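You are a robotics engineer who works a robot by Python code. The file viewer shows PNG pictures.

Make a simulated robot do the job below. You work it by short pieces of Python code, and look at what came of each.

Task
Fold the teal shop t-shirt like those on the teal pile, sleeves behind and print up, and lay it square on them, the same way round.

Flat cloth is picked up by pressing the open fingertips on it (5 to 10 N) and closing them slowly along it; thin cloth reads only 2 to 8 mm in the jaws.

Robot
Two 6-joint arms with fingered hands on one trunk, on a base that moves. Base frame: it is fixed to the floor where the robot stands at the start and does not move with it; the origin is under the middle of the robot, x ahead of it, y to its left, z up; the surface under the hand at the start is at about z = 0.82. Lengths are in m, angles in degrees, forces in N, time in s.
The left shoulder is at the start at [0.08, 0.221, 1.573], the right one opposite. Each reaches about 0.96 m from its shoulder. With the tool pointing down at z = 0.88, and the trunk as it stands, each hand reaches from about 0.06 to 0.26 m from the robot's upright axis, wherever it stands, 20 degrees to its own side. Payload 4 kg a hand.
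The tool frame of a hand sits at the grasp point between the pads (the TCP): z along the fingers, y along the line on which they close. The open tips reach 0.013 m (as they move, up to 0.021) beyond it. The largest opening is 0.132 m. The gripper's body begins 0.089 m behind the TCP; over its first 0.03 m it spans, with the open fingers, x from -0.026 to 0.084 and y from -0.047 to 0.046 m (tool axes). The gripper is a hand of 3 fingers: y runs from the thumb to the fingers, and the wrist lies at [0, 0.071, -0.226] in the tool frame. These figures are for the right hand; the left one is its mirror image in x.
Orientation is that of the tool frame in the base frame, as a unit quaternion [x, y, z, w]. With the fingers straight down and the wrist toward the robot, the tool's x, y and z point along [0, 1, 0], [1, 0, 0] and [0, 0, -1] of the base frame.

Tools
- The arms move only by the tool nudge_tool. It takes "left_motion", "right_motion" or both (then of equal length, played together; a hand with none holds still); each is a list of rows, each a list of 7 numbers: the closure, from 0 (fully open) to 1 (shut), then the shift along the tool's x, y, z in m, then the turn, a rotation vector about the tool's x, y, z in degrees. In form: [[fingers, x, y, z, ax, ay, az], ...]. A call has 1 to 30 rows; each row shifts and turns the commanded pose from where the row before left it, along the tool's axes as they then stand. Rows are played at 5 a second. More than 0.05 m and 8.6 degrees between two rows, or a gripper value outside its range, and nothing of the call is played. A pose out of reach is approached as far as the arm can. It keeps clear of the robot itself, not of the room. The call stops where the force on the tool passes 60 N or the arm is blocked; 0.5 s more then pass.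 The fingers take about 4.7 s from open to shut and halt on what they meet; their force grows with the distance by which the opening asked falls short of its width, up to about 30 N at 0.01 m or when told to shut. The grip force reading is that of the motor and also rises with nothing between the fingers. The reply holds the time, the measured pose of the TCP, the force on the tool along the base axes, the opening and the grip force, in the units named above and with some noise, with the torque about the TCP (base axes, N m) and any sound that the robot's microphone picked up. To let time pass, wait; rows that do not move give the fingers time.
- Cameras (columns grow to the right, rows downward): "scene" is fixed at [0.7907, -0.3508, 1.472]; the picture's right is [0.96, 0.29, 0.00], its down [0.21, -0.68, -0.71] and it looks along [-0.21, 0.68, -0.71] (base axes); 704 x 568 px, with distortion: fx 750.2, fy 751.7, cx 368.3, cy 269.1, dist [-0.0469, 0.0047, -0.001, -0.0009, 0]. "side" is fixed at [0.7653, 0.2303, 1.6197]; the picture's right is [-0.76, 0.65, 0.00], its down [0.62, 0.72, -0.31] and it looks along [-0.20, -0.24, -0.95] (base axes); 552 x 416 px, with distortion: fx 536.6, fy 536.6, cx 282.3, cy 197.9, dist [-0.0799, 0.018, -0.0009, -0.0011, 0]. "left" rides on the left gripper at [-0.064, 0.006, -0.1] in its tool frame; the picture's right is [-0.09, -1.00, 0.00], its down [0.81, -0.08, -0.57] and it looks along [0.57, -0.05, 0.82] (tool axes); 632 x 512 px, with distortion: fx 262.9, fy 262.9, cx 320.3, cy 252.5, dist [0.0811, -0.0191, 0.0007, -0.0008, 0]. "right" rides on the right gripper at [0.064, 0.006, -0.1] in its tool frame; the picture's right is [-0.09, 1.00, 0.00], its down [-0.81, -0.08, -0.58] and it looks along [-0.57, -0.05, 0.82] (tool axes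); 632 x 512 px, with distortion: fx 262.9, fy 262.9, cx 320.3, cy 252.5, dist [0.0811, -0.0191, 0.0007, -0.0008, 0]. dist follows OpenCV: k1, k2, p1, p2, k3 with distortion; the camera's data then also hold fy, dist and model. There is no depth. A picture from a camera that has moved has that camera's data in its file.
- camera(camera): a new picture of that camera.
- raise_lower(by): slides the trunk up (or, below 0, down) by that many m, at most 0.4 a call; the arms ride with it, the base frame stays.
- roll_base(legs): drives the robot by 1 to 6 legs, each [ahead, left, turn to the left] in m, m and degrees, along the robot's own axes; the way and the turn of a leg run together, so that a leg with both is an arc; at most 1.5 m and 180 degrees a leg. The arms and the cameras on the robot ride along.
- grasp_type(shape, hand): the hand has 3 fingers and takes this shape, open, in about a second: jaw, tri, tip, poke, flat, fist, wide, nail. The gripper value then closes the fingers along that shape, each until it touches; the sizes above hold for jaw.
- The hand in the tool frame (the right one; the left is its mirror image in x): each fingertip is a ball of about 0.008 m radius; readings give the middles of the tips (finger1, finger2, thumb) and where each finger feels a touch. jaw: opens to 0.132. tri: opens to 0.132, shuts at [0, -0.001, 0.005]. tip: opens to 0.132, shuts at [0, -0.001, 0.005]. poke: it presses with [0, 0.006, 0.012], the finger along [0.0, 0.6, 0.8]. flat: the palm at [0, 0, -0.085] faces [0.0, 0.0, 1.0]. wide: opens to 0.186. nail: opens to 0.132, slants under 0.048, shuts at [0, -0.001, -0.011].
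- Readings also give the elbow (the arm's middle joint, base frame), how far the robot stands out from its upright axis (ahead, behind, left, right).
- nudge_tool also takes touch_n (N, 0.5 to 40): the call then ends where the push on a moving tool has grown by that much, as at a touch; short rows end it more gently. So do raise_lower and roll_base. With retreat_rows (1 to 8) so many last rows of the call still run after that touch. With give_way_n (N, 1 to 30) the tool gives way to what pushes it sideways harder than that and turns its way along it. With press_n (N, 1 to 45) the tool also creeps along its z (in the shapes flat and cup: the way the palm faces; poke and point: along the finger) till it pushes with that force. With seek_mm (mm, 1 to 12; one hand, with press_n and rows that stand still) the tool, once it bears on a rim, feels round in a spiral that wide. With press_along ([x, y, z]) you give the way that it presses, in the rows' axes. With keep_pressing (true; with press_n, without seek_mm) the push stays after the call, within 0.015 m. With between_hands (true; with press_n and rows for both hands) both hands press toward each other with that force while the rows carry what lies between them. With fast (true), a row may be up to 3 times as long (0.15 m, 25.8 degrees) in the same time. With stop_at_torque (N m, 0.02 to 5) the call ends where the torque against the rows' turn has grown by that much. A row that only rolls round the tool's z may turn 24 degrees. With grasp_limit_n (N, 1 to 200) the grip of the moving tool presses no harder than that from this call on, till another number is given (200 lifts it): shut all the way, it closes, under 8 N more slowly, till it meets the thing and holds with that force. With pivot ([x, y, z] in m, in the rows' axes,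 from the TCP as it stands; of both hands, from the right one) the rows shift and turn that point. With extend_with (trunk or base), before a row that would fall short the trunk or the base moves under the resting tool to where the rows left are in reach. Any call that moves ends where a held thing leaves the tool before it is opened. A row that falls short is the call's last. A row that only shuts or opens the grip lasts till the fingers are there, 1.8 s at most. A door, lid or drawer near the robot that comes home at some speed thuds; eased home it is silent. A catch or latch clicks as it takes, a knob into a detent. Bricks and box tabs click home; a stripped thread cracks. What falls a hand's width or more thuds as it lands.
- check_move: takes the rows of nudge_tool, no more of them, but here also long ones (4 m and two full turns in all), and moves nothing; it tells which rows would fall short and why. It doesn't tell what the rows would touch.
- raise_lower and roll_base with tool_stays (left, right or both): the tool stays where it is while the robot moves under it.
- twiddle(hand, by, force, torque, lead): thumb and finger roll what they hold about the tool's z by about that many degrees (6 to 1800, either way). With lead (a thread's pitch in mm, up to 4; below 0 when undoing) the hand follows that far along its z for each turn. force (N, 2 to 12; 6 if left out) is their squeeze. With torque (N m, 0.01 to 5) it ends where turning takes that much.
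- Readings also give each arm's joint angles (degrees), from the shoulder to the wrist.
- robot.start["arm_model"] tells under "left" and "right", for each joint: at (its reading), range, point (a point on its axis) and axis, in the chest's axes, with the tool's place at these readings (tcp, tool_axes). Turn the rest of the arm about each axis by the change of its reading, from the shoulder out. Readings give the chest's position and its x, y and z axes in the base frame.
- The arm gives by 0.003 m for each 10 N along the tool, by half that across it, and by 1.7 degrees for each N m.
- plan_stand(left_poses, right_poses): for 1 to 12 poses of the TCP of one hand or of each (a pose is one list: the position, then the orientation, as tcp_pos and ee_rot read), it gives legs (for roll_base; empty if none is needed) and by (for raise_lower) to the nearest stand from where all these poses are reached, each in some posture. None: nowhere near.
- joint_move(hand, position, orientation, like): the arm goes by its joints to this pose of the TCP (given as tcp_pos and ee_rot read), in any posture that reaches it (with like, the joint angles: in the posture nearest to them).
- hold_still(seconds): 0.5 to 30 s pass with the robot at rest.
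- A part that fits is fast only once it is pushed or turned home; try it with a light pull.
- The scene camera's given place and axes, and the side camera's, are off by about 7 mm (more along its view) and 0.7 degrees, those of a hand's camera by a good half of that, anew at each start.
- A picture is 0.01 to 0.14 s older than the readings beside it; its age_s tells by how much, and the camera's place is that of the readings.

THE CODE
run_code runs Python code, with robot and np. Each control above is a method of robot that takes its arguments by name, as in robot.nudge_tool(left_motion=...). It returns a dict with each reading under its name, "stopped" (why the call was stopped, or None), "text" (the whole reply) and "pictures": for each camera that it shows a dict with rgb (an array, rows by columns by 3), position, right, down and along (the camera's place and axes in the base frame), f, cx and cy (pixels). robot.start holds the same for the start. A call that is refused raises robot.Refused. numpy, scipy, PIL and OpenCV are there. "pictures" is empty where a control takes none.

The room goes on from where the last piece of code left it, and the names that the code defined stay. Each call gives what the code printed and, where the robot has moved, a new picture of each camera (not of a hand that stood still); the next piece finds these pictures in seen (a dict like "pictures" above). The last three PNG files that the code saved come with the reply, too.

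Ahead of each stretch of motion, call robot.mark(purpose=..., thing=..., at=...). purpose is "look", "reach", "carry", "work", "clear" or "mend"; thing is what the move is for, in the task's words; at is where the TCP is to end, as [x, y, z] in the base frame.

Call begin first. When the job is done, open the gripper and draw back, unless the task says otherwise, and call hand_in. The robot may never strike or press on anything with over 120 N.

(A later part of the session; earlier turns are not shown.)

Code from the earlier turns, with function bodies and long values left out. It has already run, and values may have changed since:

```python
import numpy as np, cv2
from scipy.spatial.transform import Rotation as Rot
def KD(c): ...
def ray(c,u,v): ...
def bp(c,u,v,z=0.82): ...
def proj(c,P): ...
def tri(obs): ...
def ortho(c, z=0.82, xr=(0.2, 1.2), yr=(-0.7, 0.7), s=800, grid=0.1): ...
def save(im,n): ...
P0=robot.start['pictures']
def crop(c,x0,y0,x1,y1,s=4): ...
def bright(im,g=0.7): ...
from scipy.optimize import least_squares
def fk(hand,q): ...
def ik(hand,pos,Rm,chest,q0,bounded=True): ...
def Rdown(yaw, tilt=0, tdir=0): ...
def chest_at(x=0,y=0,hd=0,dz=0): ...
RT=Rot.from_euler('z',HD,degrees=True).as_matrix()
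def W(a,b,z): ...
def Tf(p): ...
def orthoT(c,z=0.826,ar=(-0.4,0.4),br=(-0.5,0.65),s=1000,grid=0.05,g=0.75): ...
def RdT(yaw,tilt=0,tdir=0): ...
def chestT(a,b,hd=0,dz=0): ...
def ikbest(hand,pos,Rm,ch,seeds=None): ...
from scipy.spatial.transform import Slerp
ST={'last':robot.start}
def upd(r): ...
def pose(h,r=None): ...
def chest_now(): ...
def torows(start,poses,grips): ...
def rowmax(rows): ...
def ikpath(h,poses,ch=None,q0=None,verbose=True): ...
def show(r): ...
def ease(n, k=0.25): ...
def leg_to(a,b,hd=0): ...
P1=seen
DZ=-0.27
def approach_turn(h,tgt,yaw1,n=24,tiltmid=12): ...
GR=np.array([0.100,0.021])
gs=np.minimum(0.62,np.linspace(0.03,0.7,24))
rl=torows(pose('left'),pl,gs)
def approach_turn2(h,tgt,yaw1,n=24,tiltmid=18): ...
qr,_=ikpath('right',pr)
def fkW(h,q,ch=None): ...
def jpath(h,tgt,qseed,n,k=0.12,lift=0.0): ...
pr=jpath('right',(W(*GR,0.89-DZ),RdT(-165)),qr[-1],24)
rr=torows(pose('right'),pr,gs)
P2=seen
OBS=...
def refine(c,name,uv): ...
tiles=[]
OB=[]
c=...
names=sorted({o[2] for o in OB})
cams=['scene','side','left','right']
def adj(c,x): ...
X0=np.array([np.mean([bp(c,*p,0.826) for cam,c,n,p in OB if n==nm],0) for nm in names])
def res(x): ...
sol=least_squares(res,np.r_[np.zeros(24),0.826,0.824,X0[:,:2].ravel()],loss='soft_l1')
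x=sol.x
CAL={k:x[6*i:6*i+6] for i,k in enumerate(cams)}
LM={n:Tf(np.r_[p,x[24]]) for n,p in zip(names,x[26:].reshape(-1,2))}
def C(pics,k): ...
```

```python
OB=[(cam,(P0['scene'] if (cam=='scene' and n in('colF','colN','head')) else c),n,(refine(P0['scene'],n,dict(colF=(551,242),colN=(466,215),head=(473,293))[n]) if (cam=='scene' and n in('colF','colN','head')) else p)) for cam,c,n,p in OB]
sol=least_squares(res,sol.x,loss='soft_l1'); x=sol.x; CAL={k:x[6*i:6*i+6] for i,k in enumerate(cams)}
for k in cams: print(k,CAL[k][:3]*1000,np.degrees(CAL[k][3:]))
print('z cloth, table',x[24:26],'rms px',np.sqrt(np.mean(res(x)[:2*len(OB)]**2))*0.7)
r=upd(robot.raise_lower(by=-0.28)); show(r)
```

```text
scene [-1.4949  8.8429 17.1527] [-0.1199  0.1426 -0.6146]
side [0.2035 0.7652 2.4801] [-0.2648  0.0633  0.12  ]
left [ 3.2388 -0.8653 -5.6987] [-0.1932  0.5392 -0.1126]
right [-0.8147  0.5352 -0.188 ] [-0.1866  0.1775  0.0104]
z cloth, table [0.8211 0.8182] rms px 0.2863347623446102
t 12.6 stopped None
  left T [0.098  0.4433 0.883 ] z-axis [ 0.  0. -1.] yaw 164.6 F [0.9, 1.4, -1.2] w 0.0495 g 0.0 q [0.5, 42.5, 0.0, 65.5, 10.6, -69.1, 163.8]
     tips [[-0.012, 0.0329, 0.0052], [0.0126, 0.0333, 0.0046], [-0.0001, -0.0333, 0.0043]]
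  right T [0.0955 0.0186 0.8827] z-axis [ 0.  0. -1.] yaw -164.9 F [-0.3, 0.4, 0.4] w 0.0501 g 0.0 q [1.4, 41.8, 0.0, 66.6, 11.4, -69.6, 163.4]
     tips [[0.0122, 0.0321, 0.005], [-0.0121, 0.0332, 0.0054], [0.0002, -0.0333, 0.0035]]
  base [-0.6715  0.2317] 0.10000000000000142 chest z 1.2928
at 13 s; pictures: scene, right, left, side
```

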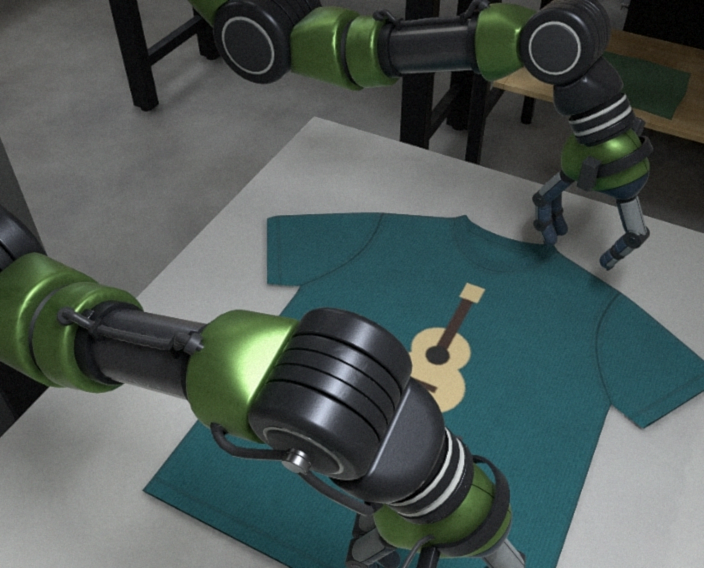

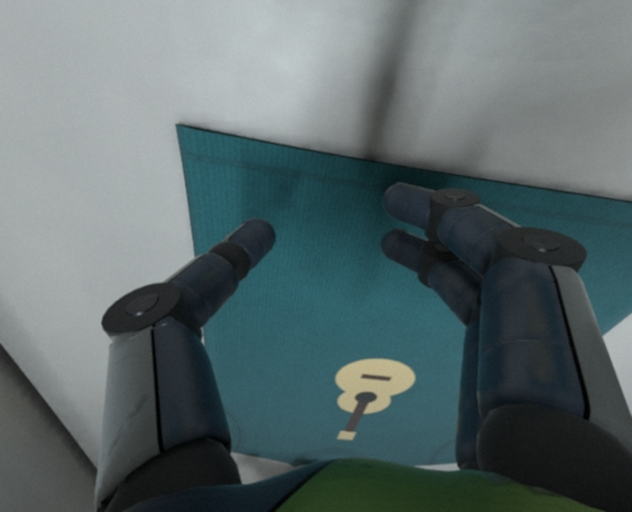

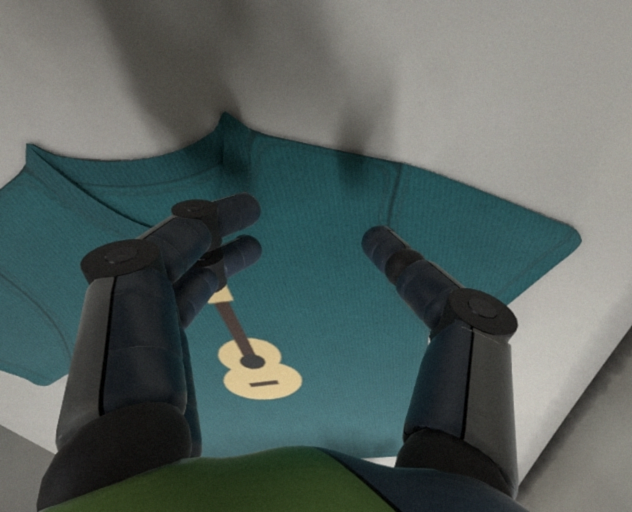

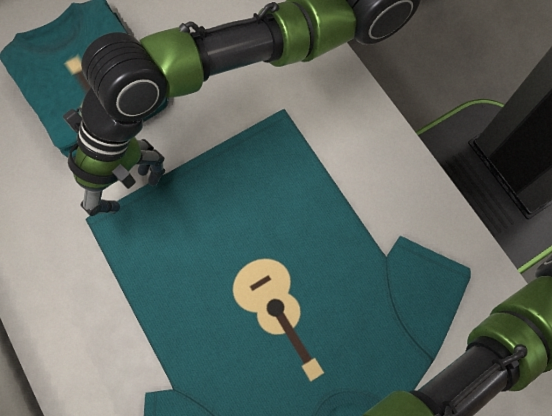

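```python
P3=seen
def overlay(im,pts,ar,br,s,col=(255,0,0),rad=0.008):
    for p in pts:
        cv2.circle(im,(int((br[1]-p[1])*s),int((ar[1]-p[0])*s)),int(rad*s),col,1)
    return im
def tipsT(h,pT,R,half=0.033):
    return [np.array(pT)+RT.T@R@np.array(t) for t in [(0.012,half,0.005),(-0.012,half,0.005),(0,-half,0.004)]]
GL=np.array([0.100,0.445]); GR=np.array([0.100,0.024])
ar=(0.0,0.3)
a=overlay(orthoT(C(P3,'left'),0.821,ar,(0.3,0.55),2000),tipsT('left',np.r_[GL,0.83],RdT(165)),ar,(0.3,0.55),2000)
b=overlay(orthoT(C(P3,'right'),0.821,ar,(-0.08,0.17),2000),tipsT('right',np.r_[GR,0.83],RdT(-165)),ar,(-0.08,0.17),2000)
save(np.hstack([a,b]),'a.png')
```

```text
at 13 s; pictures: a.png
```

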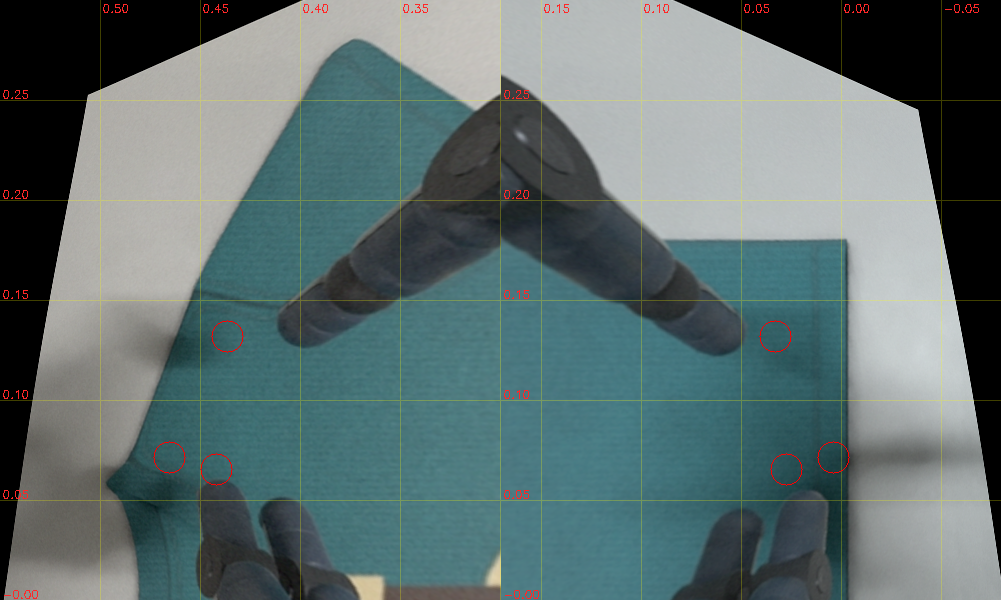

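```python
GL=np.array([0.100,0.448]); GR=np.array([0.100,0.024])
def line(h,tgt,n,k=0.3,start=None):
    p0,R0=start or pose(h); sl=Slerp([0,1],Rot.from_matrix([R0,tgt[1]]))
    return [(p0+(tgt[0]-p0)*s,sl(min(1,s)).as_matrix()) for s in ease(n,k)]
def go(pl=None,pr=None,gl=None,gr=None,check=True,**kw):
    a={}
    if pl is not None: a['left_motion']=torows(pose('left'),pl,gl)
    if pr is not None: a['right_motion']=torows(pose('right'),pr,gr)
    if check:
        c=robot.check_move(**a)
        if 'every row is in reach' not in c['text']:
            print(c['text']); raise RuntimeError('not in reach')
    r=upd(robot.nudge_tool(**a,**kw)); show(r); return r
r=go(line('left',(W(*GL,0.838),RdT(165)),5),line('right',(W(*GR,0.838),RdT(-165)),5),0.62,0.62)
still=[[0.62,0,0,0,0,0,0]]*6
r=upd(robot.nudge_tool(left_motion=still,right_motion=still,press_n=7)); show(r); print(r['text'])
```

```text
t 14.2 stopped None
  left T [0.0995 0.4482 0.8374] z-axis [-0.  0. -1.] yaw 165.2 F [1.1, 1.4, -1.2] w 0.0495 g 0.1 q [0.9, 41.6, 0.0, 59.5, 11.1, -62.4, 162.5]
     tips [[-0.012, 0.0329, 0.0052], [0.0126, 0.0333, 0.0046], [-0.0001, -0.0333, 0.0043]]
  right T [0.1002 0.0238 0.8378] z-axis [ 0. -0. -1.] yaw -165.4 F [0.4, -0.2, 0.1] w 0.0501 g 0.2 q [0.7, 41.4, 0.0, 59.9, 10.8, -62.3, 163.0]
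     tips [[0.0122, 0.0321, 0.005], [-0.0121, 0.0332, 0.0054], [0.0002, -0.0333, 0.0035]]
  base [-0.6715  0.2317] 0.10000000000000142 chest z 1.2928
t 15.5 stopped None
  left T [0.0996 0.4481 0.8354] z-axis [-0.  0. -1.] yaw 165.2 F [-0.6, 0.7, 8.0] w 0.0501 g 0.0 q [0.9, 41.9, 0.0, 58.2, 11.2, -61.6, 162.3]
     tips [[-0.012, 0.0329, 0.0052], [0.0126, 0.0333, 0.0046], [-0.0001, -0.0333, 0.0043]]
  right T [0.1005 0.0238 0.836 ] z-axis [ 0.   -0.01 -1.  ] yaw -165.3 F [-0.4, -0.2, 8.4] w 0.0501 g 0.0 q [0.7, 41.9, 0.0, 58.4, 10.9, -61.5, 162.8]
     tips [[0.0122, 0.0321, 0.005], [-0.0121, 0.0332, 0.0054], [0.0002, -0.0333, 0.0035]]
  base [-0.6715  0.2317] 0.10000000000000142 chest z 1.2929
time: 15.5
left_tcp_pos: [0.8407, 0.3171, 0.8354]
left_ee_rot: [-0.544, 0.839, 0.002, 0.001]
left_contact_force: [-0.6, 0.7, 8.0]
left_mean force: [0.07, 0.92, 5.46]
left_wrist_torque: [-0.18, 0.26, -0.04]
left_width: 0.0501
left_grip_force: 0.0
left_shape: jaw
left_fingertips: [[-0.012, 0.0329, 0.0052], [0.0126, 0.0333, 0.0046], [-0.0001, -0.0333, 0.0043]]
left_joint angles: [0.9, 41.9, 0.0, 58.2, 11.2, -61.6, 162.3]
left_elbow: [0.434, 0.395, 1.039]
right_tcp_pos: [0.773, -0.1017, 0.836]
right_ee_rot: [0.74, -0.673, 0.002, 0.002]
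right_contact_force: [-0.4, -0.2, 8.4]
right_mean force: [-0.31, -0.14, 5.2]
right_wrist_torque: [-0.04, 0.18, 0.02]
right_width: 0.0501
right_grip_force: 0.0
right_shape: jaw
right_fingertips: [[0.0122, 0.0321, 0.005], [-0.0121, 0.0332, 0.0054], [0.0002, -0.0333, 0.0035]]
right_joint angles: [0.7, 41.9, 0.0, 58.4, 10.9, -61.5, 162.8]
right_elbow: [0.362, -0.048, 1.039]
left joints allow a turn about the tool's z of: [60.0, 0.0]
right joints allow a turn about the tool's z of: [0.0, -60.0]
trunk travel left (down, up): [-0.545, 0.295]
robot x, y, heading: [0.0448, 0.2282, -9.2]
stands out: [0.84, 0.29, 0.3, 0.3]
chest position: [0.0464, 0.2303, 1.2929]
chest axes: [[0.9871, -0.1602, -0.0017], [0.1602, 0.9871, 0.0001], [0.0017, -0.0004, 1.0]]
at 16 s; pictures: scene, right, left, side
```

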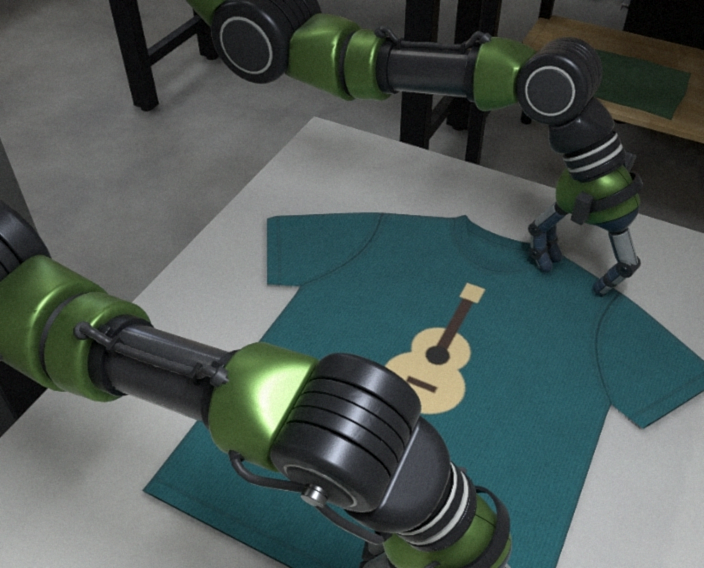

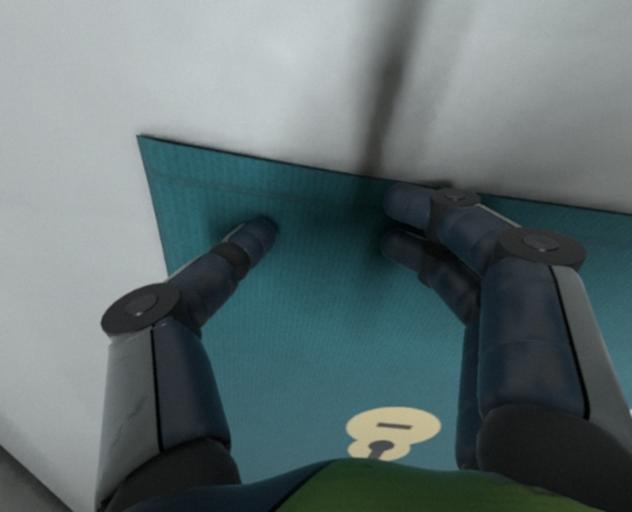

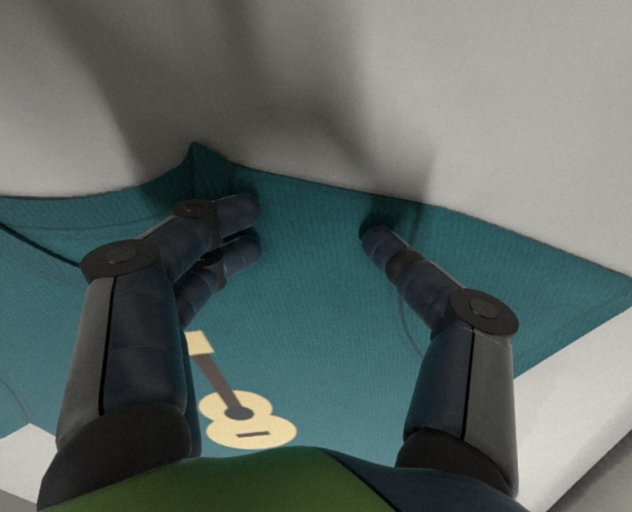

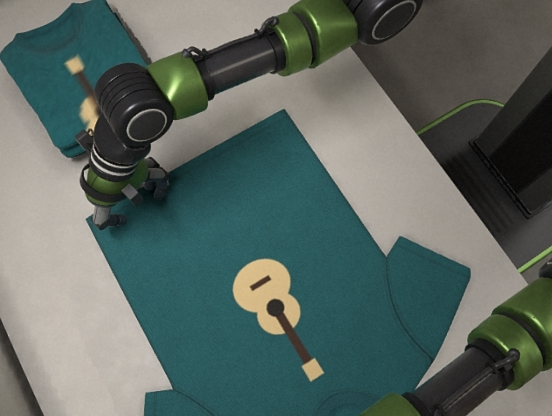

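```python
rows=[[0.62,0,0,0,-0.8,0,0],[0.62,0,0,0,0,0,0]]+[[float(g),0,0,0,0,0,0] for g in np.linspace(0.65,1.0,13)]+[[1,0,0,0,0,0,0]]*3
r=upd(robot.nudge_tool(left_motion=rows,right_motion=rows,press_n=7)); show(r); print(r['text'])
```

```text
t 22.5 stopped None
  left T [0.1001 0.4483 0.8329] z-axis [-0.01  0.01 -1.  ] yaw 165.2 F [0.2, 1.2, 6.8] w 0.0102 g 30.1 q [0.8, 42.6, 0.0, 56.9, 11.0, -61.6, 162.3]
     tips [[-0.0125, 0.0074, 0.0024], [0.0118, 0.0079, 0.0029], [-0.0005, -0.0079, 0.0012]]
  right T [0.1004 0.0238 0.833 ] z-axis [-0.01 -0.   -1.  ] yaw -165.3 F [-1.1, 0.9, 6.4] w 0.0093 g 29.9 q [0.8, 42.5, 0.0, 57.0, 11.1, -61.6, 162.8]
     tips [[0.0119, 0.0074, 0.0025], [-0.0116, 0.0071, 0.0033], [-0.0002, -0.0055, -0.0006]]
  base [-0.6715  0.2317] 0.10000000000000142 chest z 1.2928
time: 22.5
left_tcp_pos: [0.8412, 0.3172, 0.8329]
left_ee_rot: [-0.544, 0.839, 0.007, -0.002]
left_contact_force: [0.2, 1.2, 6.8]
left_mean force: [0.29, 1.13, 6.62]
left_wrist_torque: [-0.15, 0.22, -0.07]
left_width: 0.0102
left_grip_force: 30.1
left_shape: jaw
left_fingertips: [[-0.0125, 0.0074, 0.0024], [0.0118, 0.0079, 0.0029], [-0.0005, -0.0079, 0.0012]]
left_joint angles: [0.8, 42.6, 0.0, 56.9, 11.0, -61.6, 162.3]
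left_elbow: [0.437, 0.395, 1.042]
right_tcp_pos: [0.7729, -0.1017, 0.833]
right_ee_rot: [0.74, -0.673, -0.005, 0.004]
right_contact_force: [-1.1, 0.9, 6.4]
right_mean force: [-0.4, 0.36, 6.55]
right_wrist_torque: [-0.01, 0.01, 0.0]
right_width: 0.0093
right_grip_force: 29.9
right_shape: jaw
right_fingertips: [[0.0119, 0.0074, 0.0025], [-0.0116, 0.0071, 0.0033], [-0.0002, -0.0055, -0.0006]]
right_joint angles: [0.8, 42.5, 0.0, 57.0, 11.1, -61.6, 162.8]
right_elbow: [0.365, -0.049, 1.042]
left joints allow a turn about the tool's z of: [60.0, 0.0]
right joints allow a turn about the tool's z of: [0.0, -60.0]
trunk travel left (down, up): [-0.545, 0.295]
robot x, y, heading: [0.0448, 0.2282, -9.2]
stands out: [0.83, 0.29, 0.3, 0.3]
chest position: [0.0469, 0.2304, 1.2928]
chest axes: [[0.9871, -0.1602, -0.002], [0.1602, 0.9871, 0.0], [0.002, -0.0003, 1.0]]
at 23 s; pictures: scene, right, left, side
```

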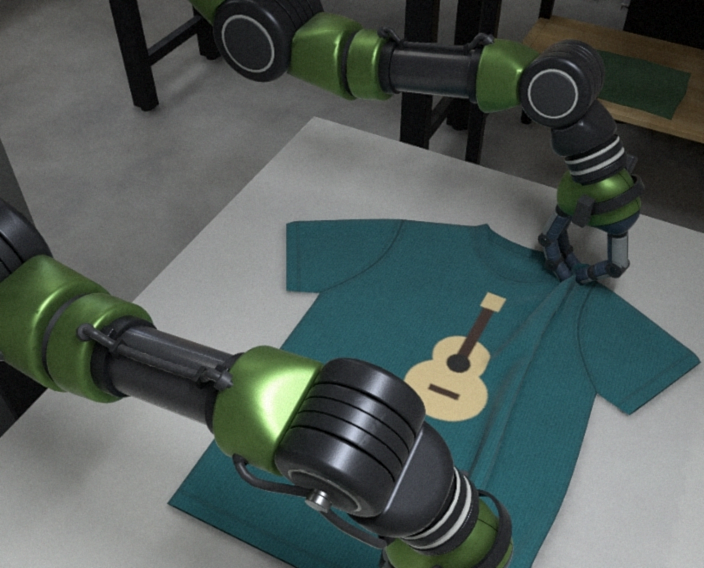

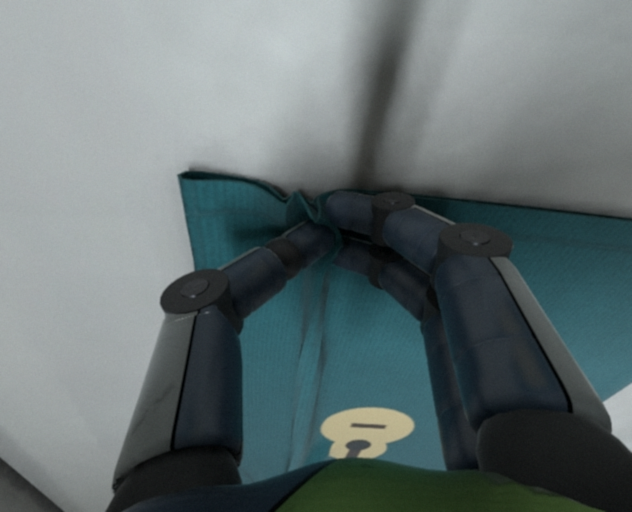

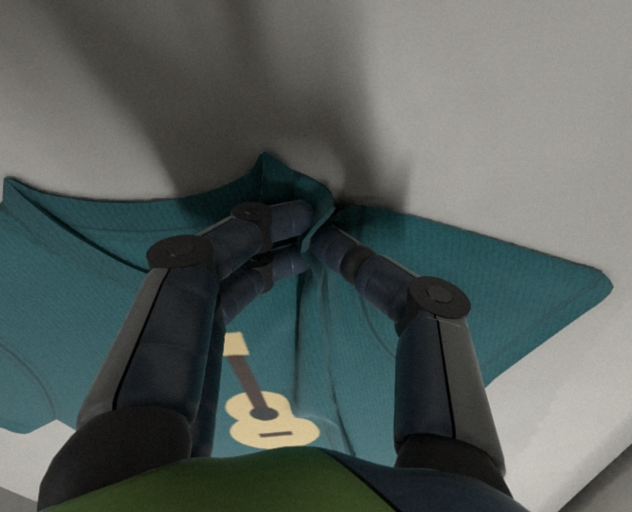

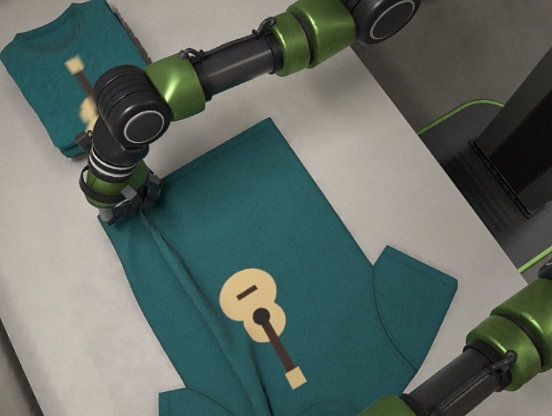

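```python
P4=seen
save(bright(crop(P4['right'],165,150,400,290,5),0.55),'a.png')
save(bright(crop(P4['left'],200,135,420,290,5),0.55),'b.png')
save(orthoT(C(P4,'side'),0.822),'c.png')
```

```text
at 23 s; pictures: a.png, b.png, c.png
```

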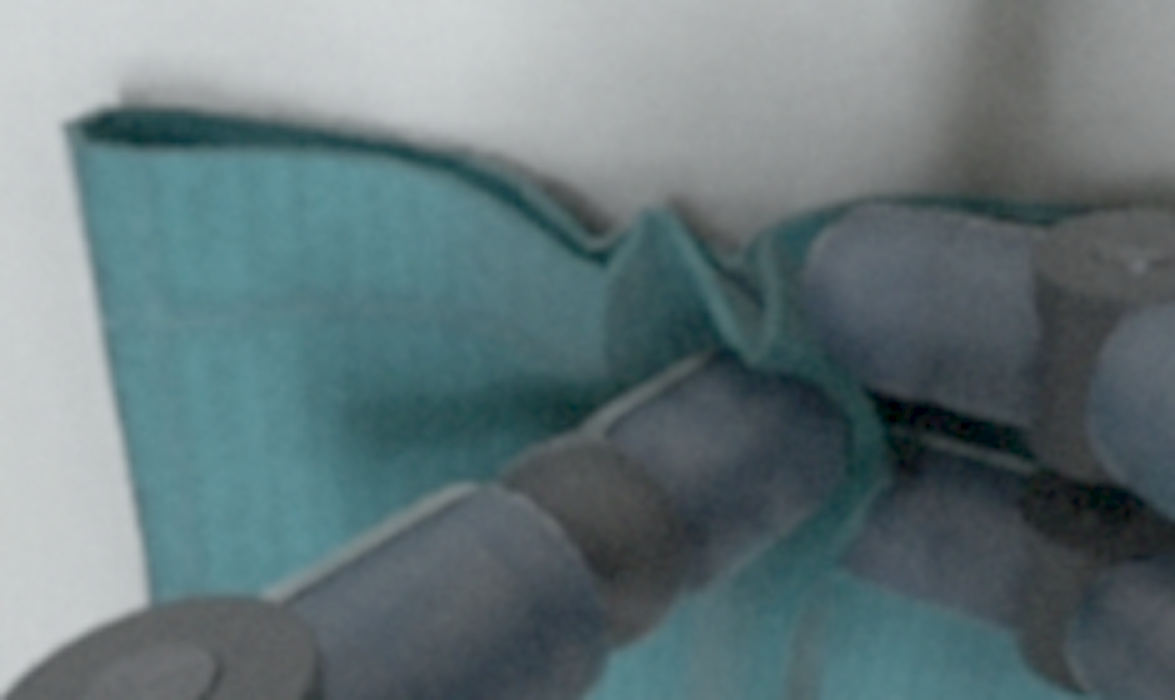

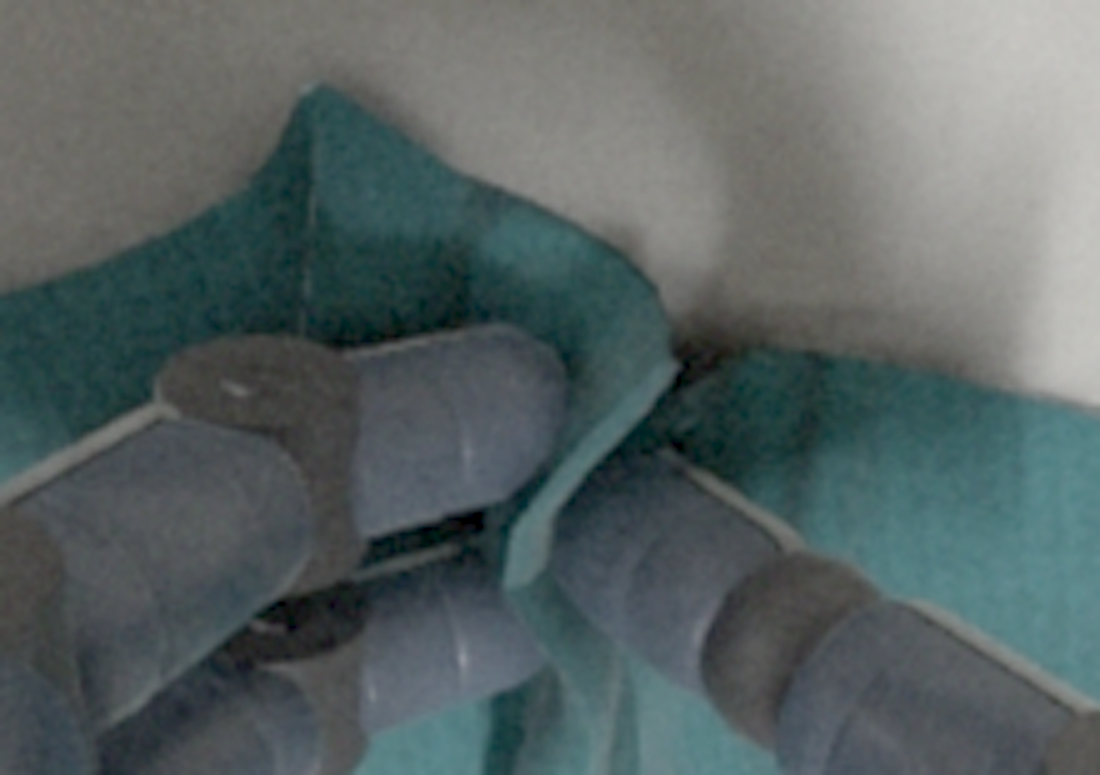

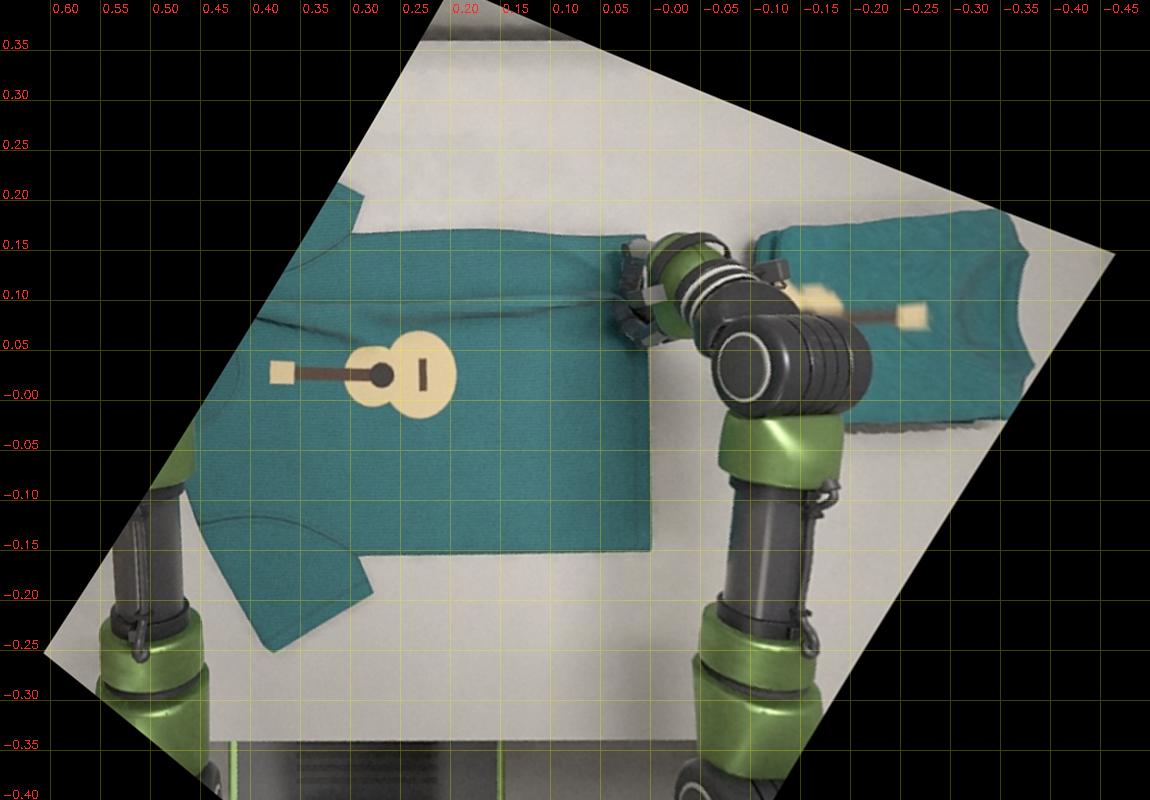

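```python
robot.mark(purpose='work',thing='teal t-shirt: lift by the far fold line and lay it face down with that side folded in',at=[float(x) for x in W(-0.24,0.45,0.85)])
n=20; s=ease(n,0.3)
def liftpath(h,b0,db,yaw):
    p0=Tf(pose(h)[0]); out=[]
    for k in s:
        out.append((W(p0[0]+(0.17-p0[0])*k**1.3,b0+db*min(1,k*4),p0[2]+(1.22-p0[2])*k),RdT(yaw,18*k**1.3,0)))
    return out
pl=liftpath('left',0.448,0.002,165); pr=liftpath('right',0.024,-0.002,-165)
ikpath('left',pl); ikpath('right',pr)
r=go(pl,pr,1,1)
```

```text
left err max 0.0 at 14 qmin [  1.  43.   0.  56.  11. -79. 162.] qmax [  1.  69.   0.  71.  12. -61. 166.] dqmax [0. 2. 0. 2. 0. 2. 0.]
right err max 0.0 at 14 qmin [  1.  43.   0.  56.  10. -79. 162.] qmax [  1.  69.   0.  71.  11. -61. 166.] dqmax [0. 2. 0. 2. 0. 2. 0.]
t 27.1 stopped None
  left T [0.1704 0.4521 1.2158] z-axis [ 0.31 -0.01 -0.95] yaw 164.5 F [1.0, 0.8, -1.8] w 0.0096 g 30.0 q [1.4, 68.1, 0.0, 69.0, 11.2, -80.2, 166.0]
     tips [[-0.0123, 0.0075, 0.0028], [0.0121, 0.0061, 0.0019], [-0.0005, -0.0079, 0.0012]]
  right T [0.17   0.0235 1.2163] z-axis [ 0.31 -0.   -0.95] yaw -164.1 F [-0.3, 1.2, -0.1] w 0.009 g 30.3 q [0.9, 68.0, 0.0, 69.4, 10.4, -80.4, 166.1]
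     tips [[0.0119, 0.0074, 0.0025], [-0.0122, 0.0057, 0.0027], [-0.0002, -0.0055, -0.0006]]
  base [-0.6715  0.2317] 0.10000000000000142 chest z 1.2928
at 27 s; pictures: scene, right, left, side
```

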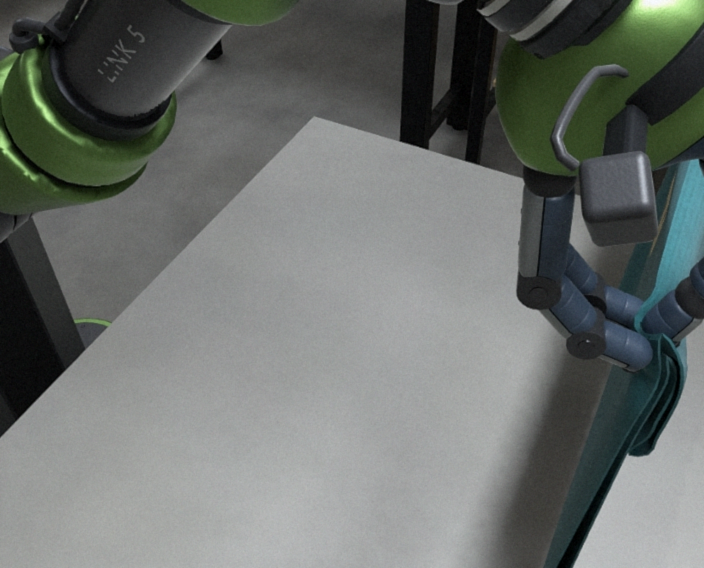

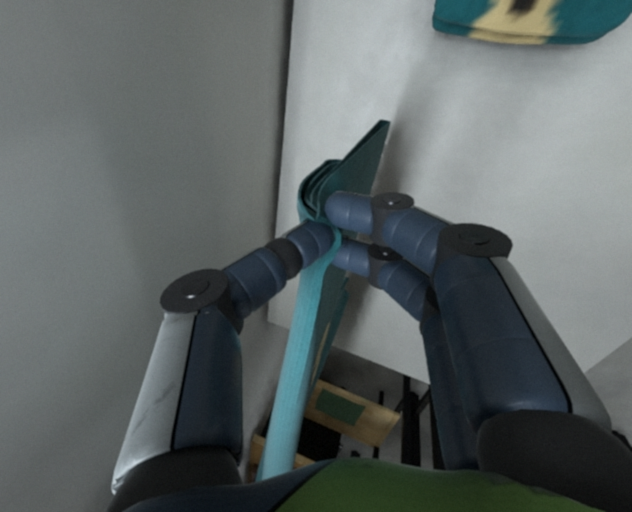

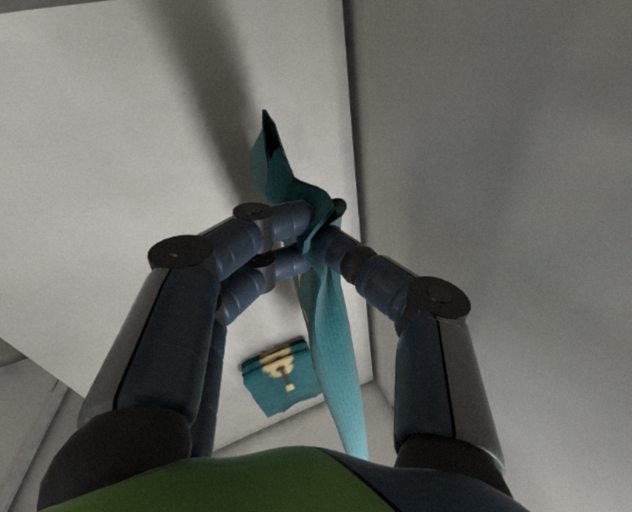

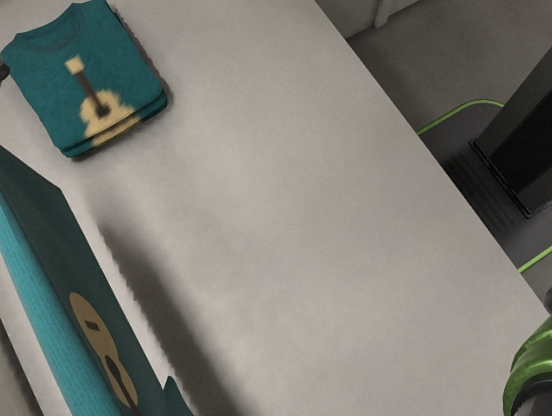

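```python
from scipy.interpolate import PchipInterpolator
def spl(way,n,k=0.2,w=None):
    way=np.array(way,float); d=np.linalg.norm(np.diff(way[:,:3],axis=0),axis=1) if w is None else np.array(w,float)
    t=np.r_[0,np.cumsum(d)]; t/=t[-1]
    return PchipInterpolator(t,way)(ease(n,k))
def mk(arr): return [(W(*v[:3]),RdT(*v[3:])) for v in arr]
def lowpoints(h,poses):
    q,_=ikpath(h,poses); ch=chest_now()
    el=np.array([Tf(ch[0]+ch[1]@fk(h,x)[2][3]) for x in q]); wr=np.array([Tf(ch[0]+ch[1]@fk(h,x)[2][5]) for x in q])
    i=np.argmin(el[:,2]); j=np.argmin(wr[:,2]); print('   lowest elbow',el[i],'lowest wrist',wr[j]); return q,el,wr
az=[(0.17,1.216,18),(0.15,1.19,18),(0.10,1.16,19),(0.0,1.085,22),(-0.10,0.995,26),(-0.18,0.915,29),(-0.225,0.870,30),(-0.245,0.854,30)]
pl=mk(spl([(a,0.451,z,165,t,0) for a,z,t in az],28)); pr=mk(spl([(a,0.023,z,-165,t,0) for a,z,t in az],28))
lowpoints('left',pl); lowpoints('right',pr)
r=go(pl,pr,1,1)
```

```text
left err max 0.0 at 22 qmin [  1. -31.   0.  69.  11. -88. 150.] qmax [  5.  68.   0. 139.  22. -40. 167.] dqmax [0. 5. 0. 6. 1. 5. 2.]
   lowest elbow [-0.59   0.455  0.916] lowest wrist [-0.4169  0.4694  1.0154]
right err max 0.0 at 0 qmin [  1. -31.   0.  69.  10. -88. 152.] qmax [  3.  67.   0. 139.  19. -40. 168.] dqmax [0. 5. 0. 6. 1. 5. 2.]
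   lowest elbow [-0.5902  0.013   0.9159] lowest wrist [-0.4169  0.0047  1.0152]
t 34.9 stopped None
  left T [-0.245   0.4521  0.8534] z-axis [ 0.5   0.   -0.87] yaw 162.8 F [1.8, 1.7, -1.8] w 0.0096 g 30.0 q [4.6, -31.2, 0.0, 138.1, 21.5, -40.4, 149.8]
     tips [[-0.0123, 0.0075, 0.0028], [0.0121, 0.0061, 0.0019], [-0.0005, -0.0079, 0.0012]]
  right T [-0.2443  0.0227  0.8537] z-axis [ 0.5   0.   -0.87] yaw -162.8 F [-0.9, 1.1, 0.6] w 0.0087 g 30.5 q [3.1, -31.1, 0.0, 138.2, 19.4, -40.2, 152.2]
     tips [[0.0119, 0.0074, 0.0025], [-0.0122, 0.0057, 0.0027], [-0.0002, -0.0055, -0.0006]]
  base [-0.6715  0.2317] 0.10000000000000142 chest z 1.2928
at 35 s; pictures: scene, right, left, side
```

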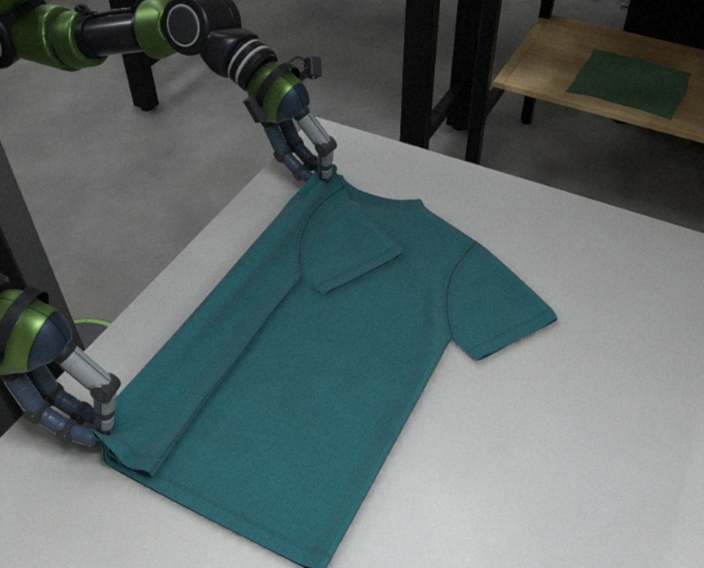

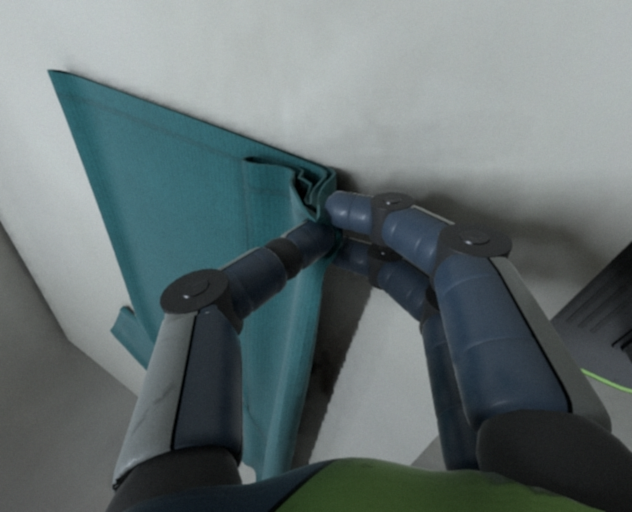

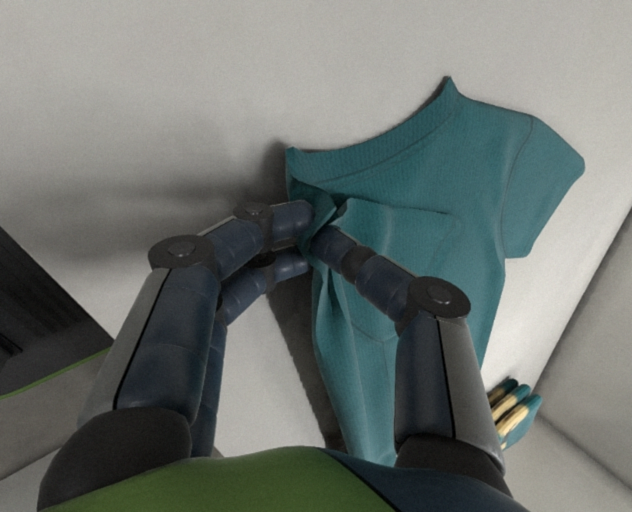

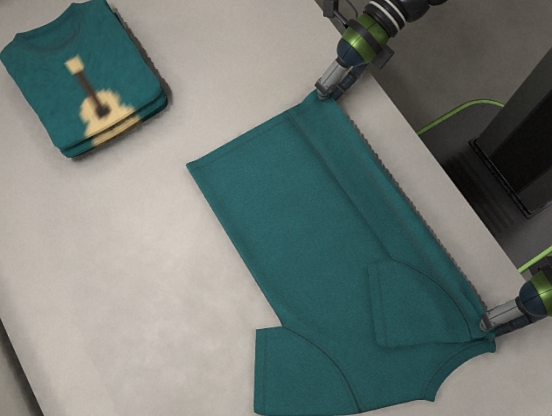

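```python
P5=seen
save(orthoT(C(P5,'side'),0.823,(-0.35,0.25),(-0.1,0.6),1500),'a.png')
save(bright(crop(P5['scene'],0,330,220,520,5),0.6),'b.png')
save(bright(crop(P5['right'],220,135,420,290,5),0.55),'c.png')
```

```text
at 35 s; pictures: a.png, b.png, c.png
```

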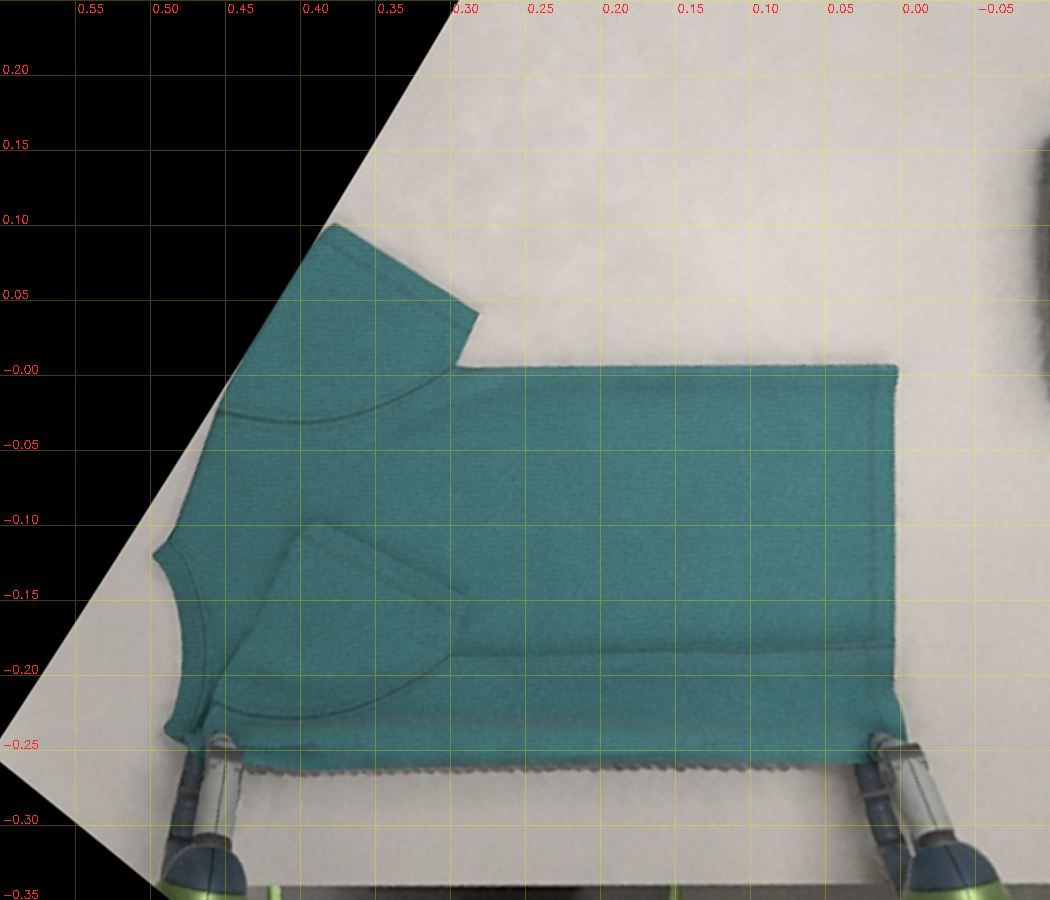

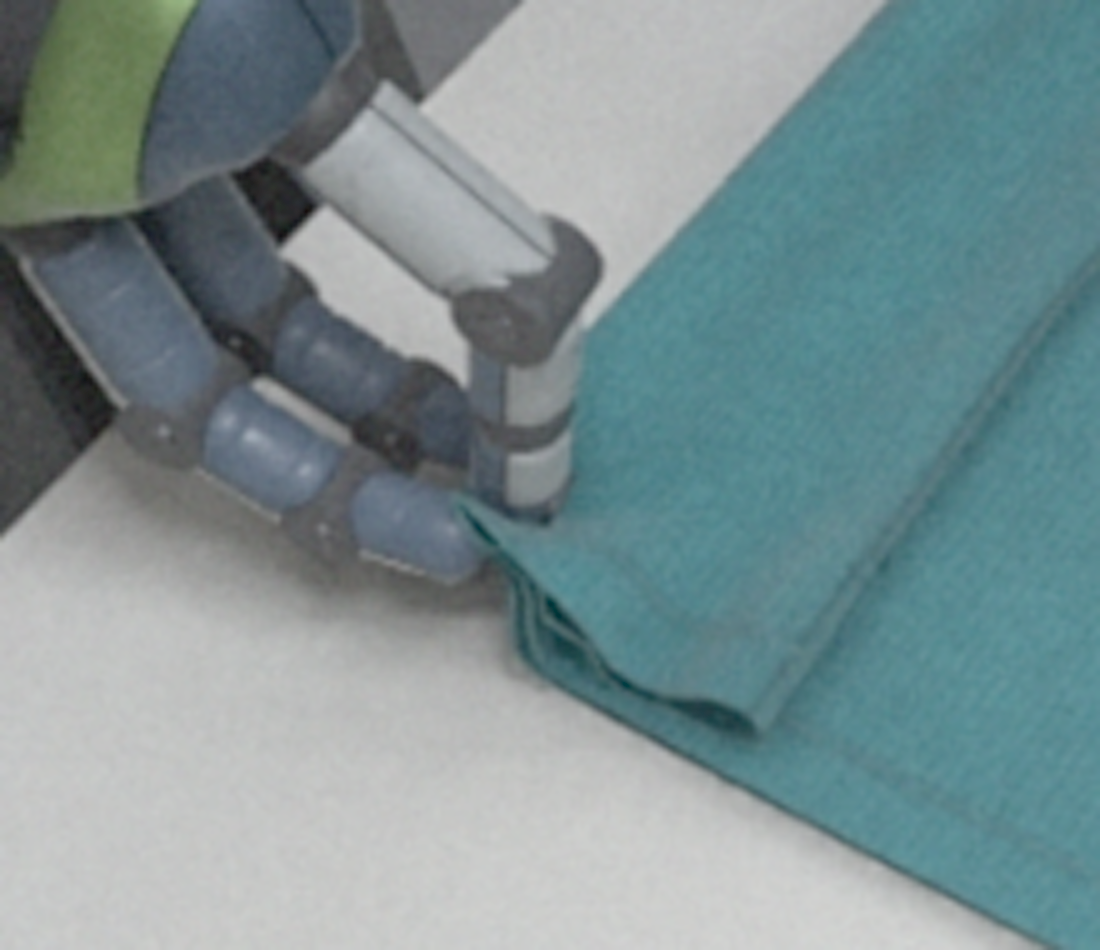

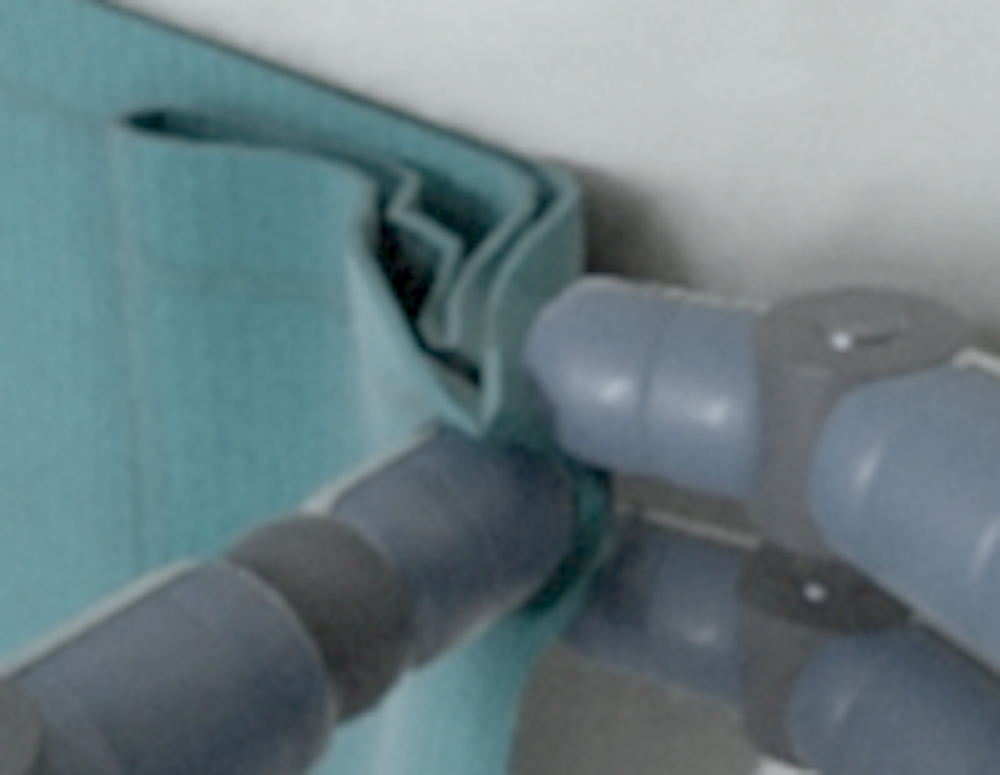

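```python
pl=line('left',(W(-0.266,0.451,0.848),RdT(165,30,0)),4); pr=line('right',(W(-0.266,0.023,0.848),RdT(-165,30,0)),4)
r=go(pl,pr,1,1)
robot.mark(purpose='clear',thing='teal t-shirt: let go of the first fold',at=[float(x) for x in W(-0.29,0.451,0.90)])
def rel(b,yaw):
    w=[(-0.266,b,0.848),(-0.266,b,0.849),(-0.268,b,0.851),(-0.270,b,0.853),(-0.273,b,0.856),(-0.278,b,0.863),(-0.284,b,0.875),(-0.288,b,0.890),(-0.286,b,0.905)]
    return [(W(*p),RdT(yaw,30,0)) for p in w]
g=[0.9,0.85,0.8,0.76,0.73,0.70,0.70,0.70,0.70]
r=go(rel(0.451,165),rel(0.023,-165),g,g)
```

```text
t 36.1 stopped None
  left T [-0.2663  0.4505  0.8482] z-axis [ 0.5  -0.   -0.86] yaw 162.9 F [1.5, 1.7, -1.6] w 0.0096 g 30.1 q [5.0, -35.4, 0.0, 139.1, 24.0, -37.5, 147.2]
     tips [[-0.0123, 0.0075, 0.0028], [0.0121, 0.0061, 0.0019], [-0.0005, -0.0079, 0.0012]]
  right T [-0.2663  0.0233  0.848 ] z-axis [ 0.5   0.   -0.87] yaw -162.8 F [-0.6, 0.5, 0.7] w 0.0087 g 29.5 q [3.5, -35.6, 0.0, 139.1, 21.9, -36.7, 149.4]
     tips [[0.0119, 0.0074, 0.0025], [-0.0122, 0.0057, 0.0027], [-0.0002, -0.0055, -0.0006]]
  base [-0.6715  0.2317] 0.10000000000000142 chest z 1.2928
left hand would fall short: row 8, 9 (row 8: joint 3 at its end (1 is at the shoulder); short by 0.004 m and 0.0 degrees; the last pose is in reach with the trunk moved by 0.05 m; with extend_with the robot looks for a place from which the rows are in reach)
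right hand would fall short: row 8, 9 (row 8: joint 3 at its end (1 is at the shoulder); short by 0.005 m and 0.0 degrees; the last pose is in reach with the trunk moved by 0.05 m; with extend_with the robot looks for a place from which the rows are in reach)
left fingertips at the last pose, as now bent (base frame): [[0.461, 0.396, 0.9], [0.452, 0.374, 0.899], [0.467, 0.379, 0.908]]
right fingertips at the last pose, as now bent (base frame): [[0.387, -0.053, 0.9], [0.386, -0.029, 0.898], [0.396, -0.039, 0.908]]
Traceback (most recent call last):
  File "code22", line 9, in <module>
    r=go(rel(0.451,165),rel(0.023,-165),g,g)
  File "code16", line 13, in go
    print(c['text']); raise RuntimeError('not in reach')
                      ^^^^^^^^^^^^^^^^^^^^^^^^^^^^^^^^^^
RuntimeError: not in reach
at 36 s; pictures: scene, right, left, side
```

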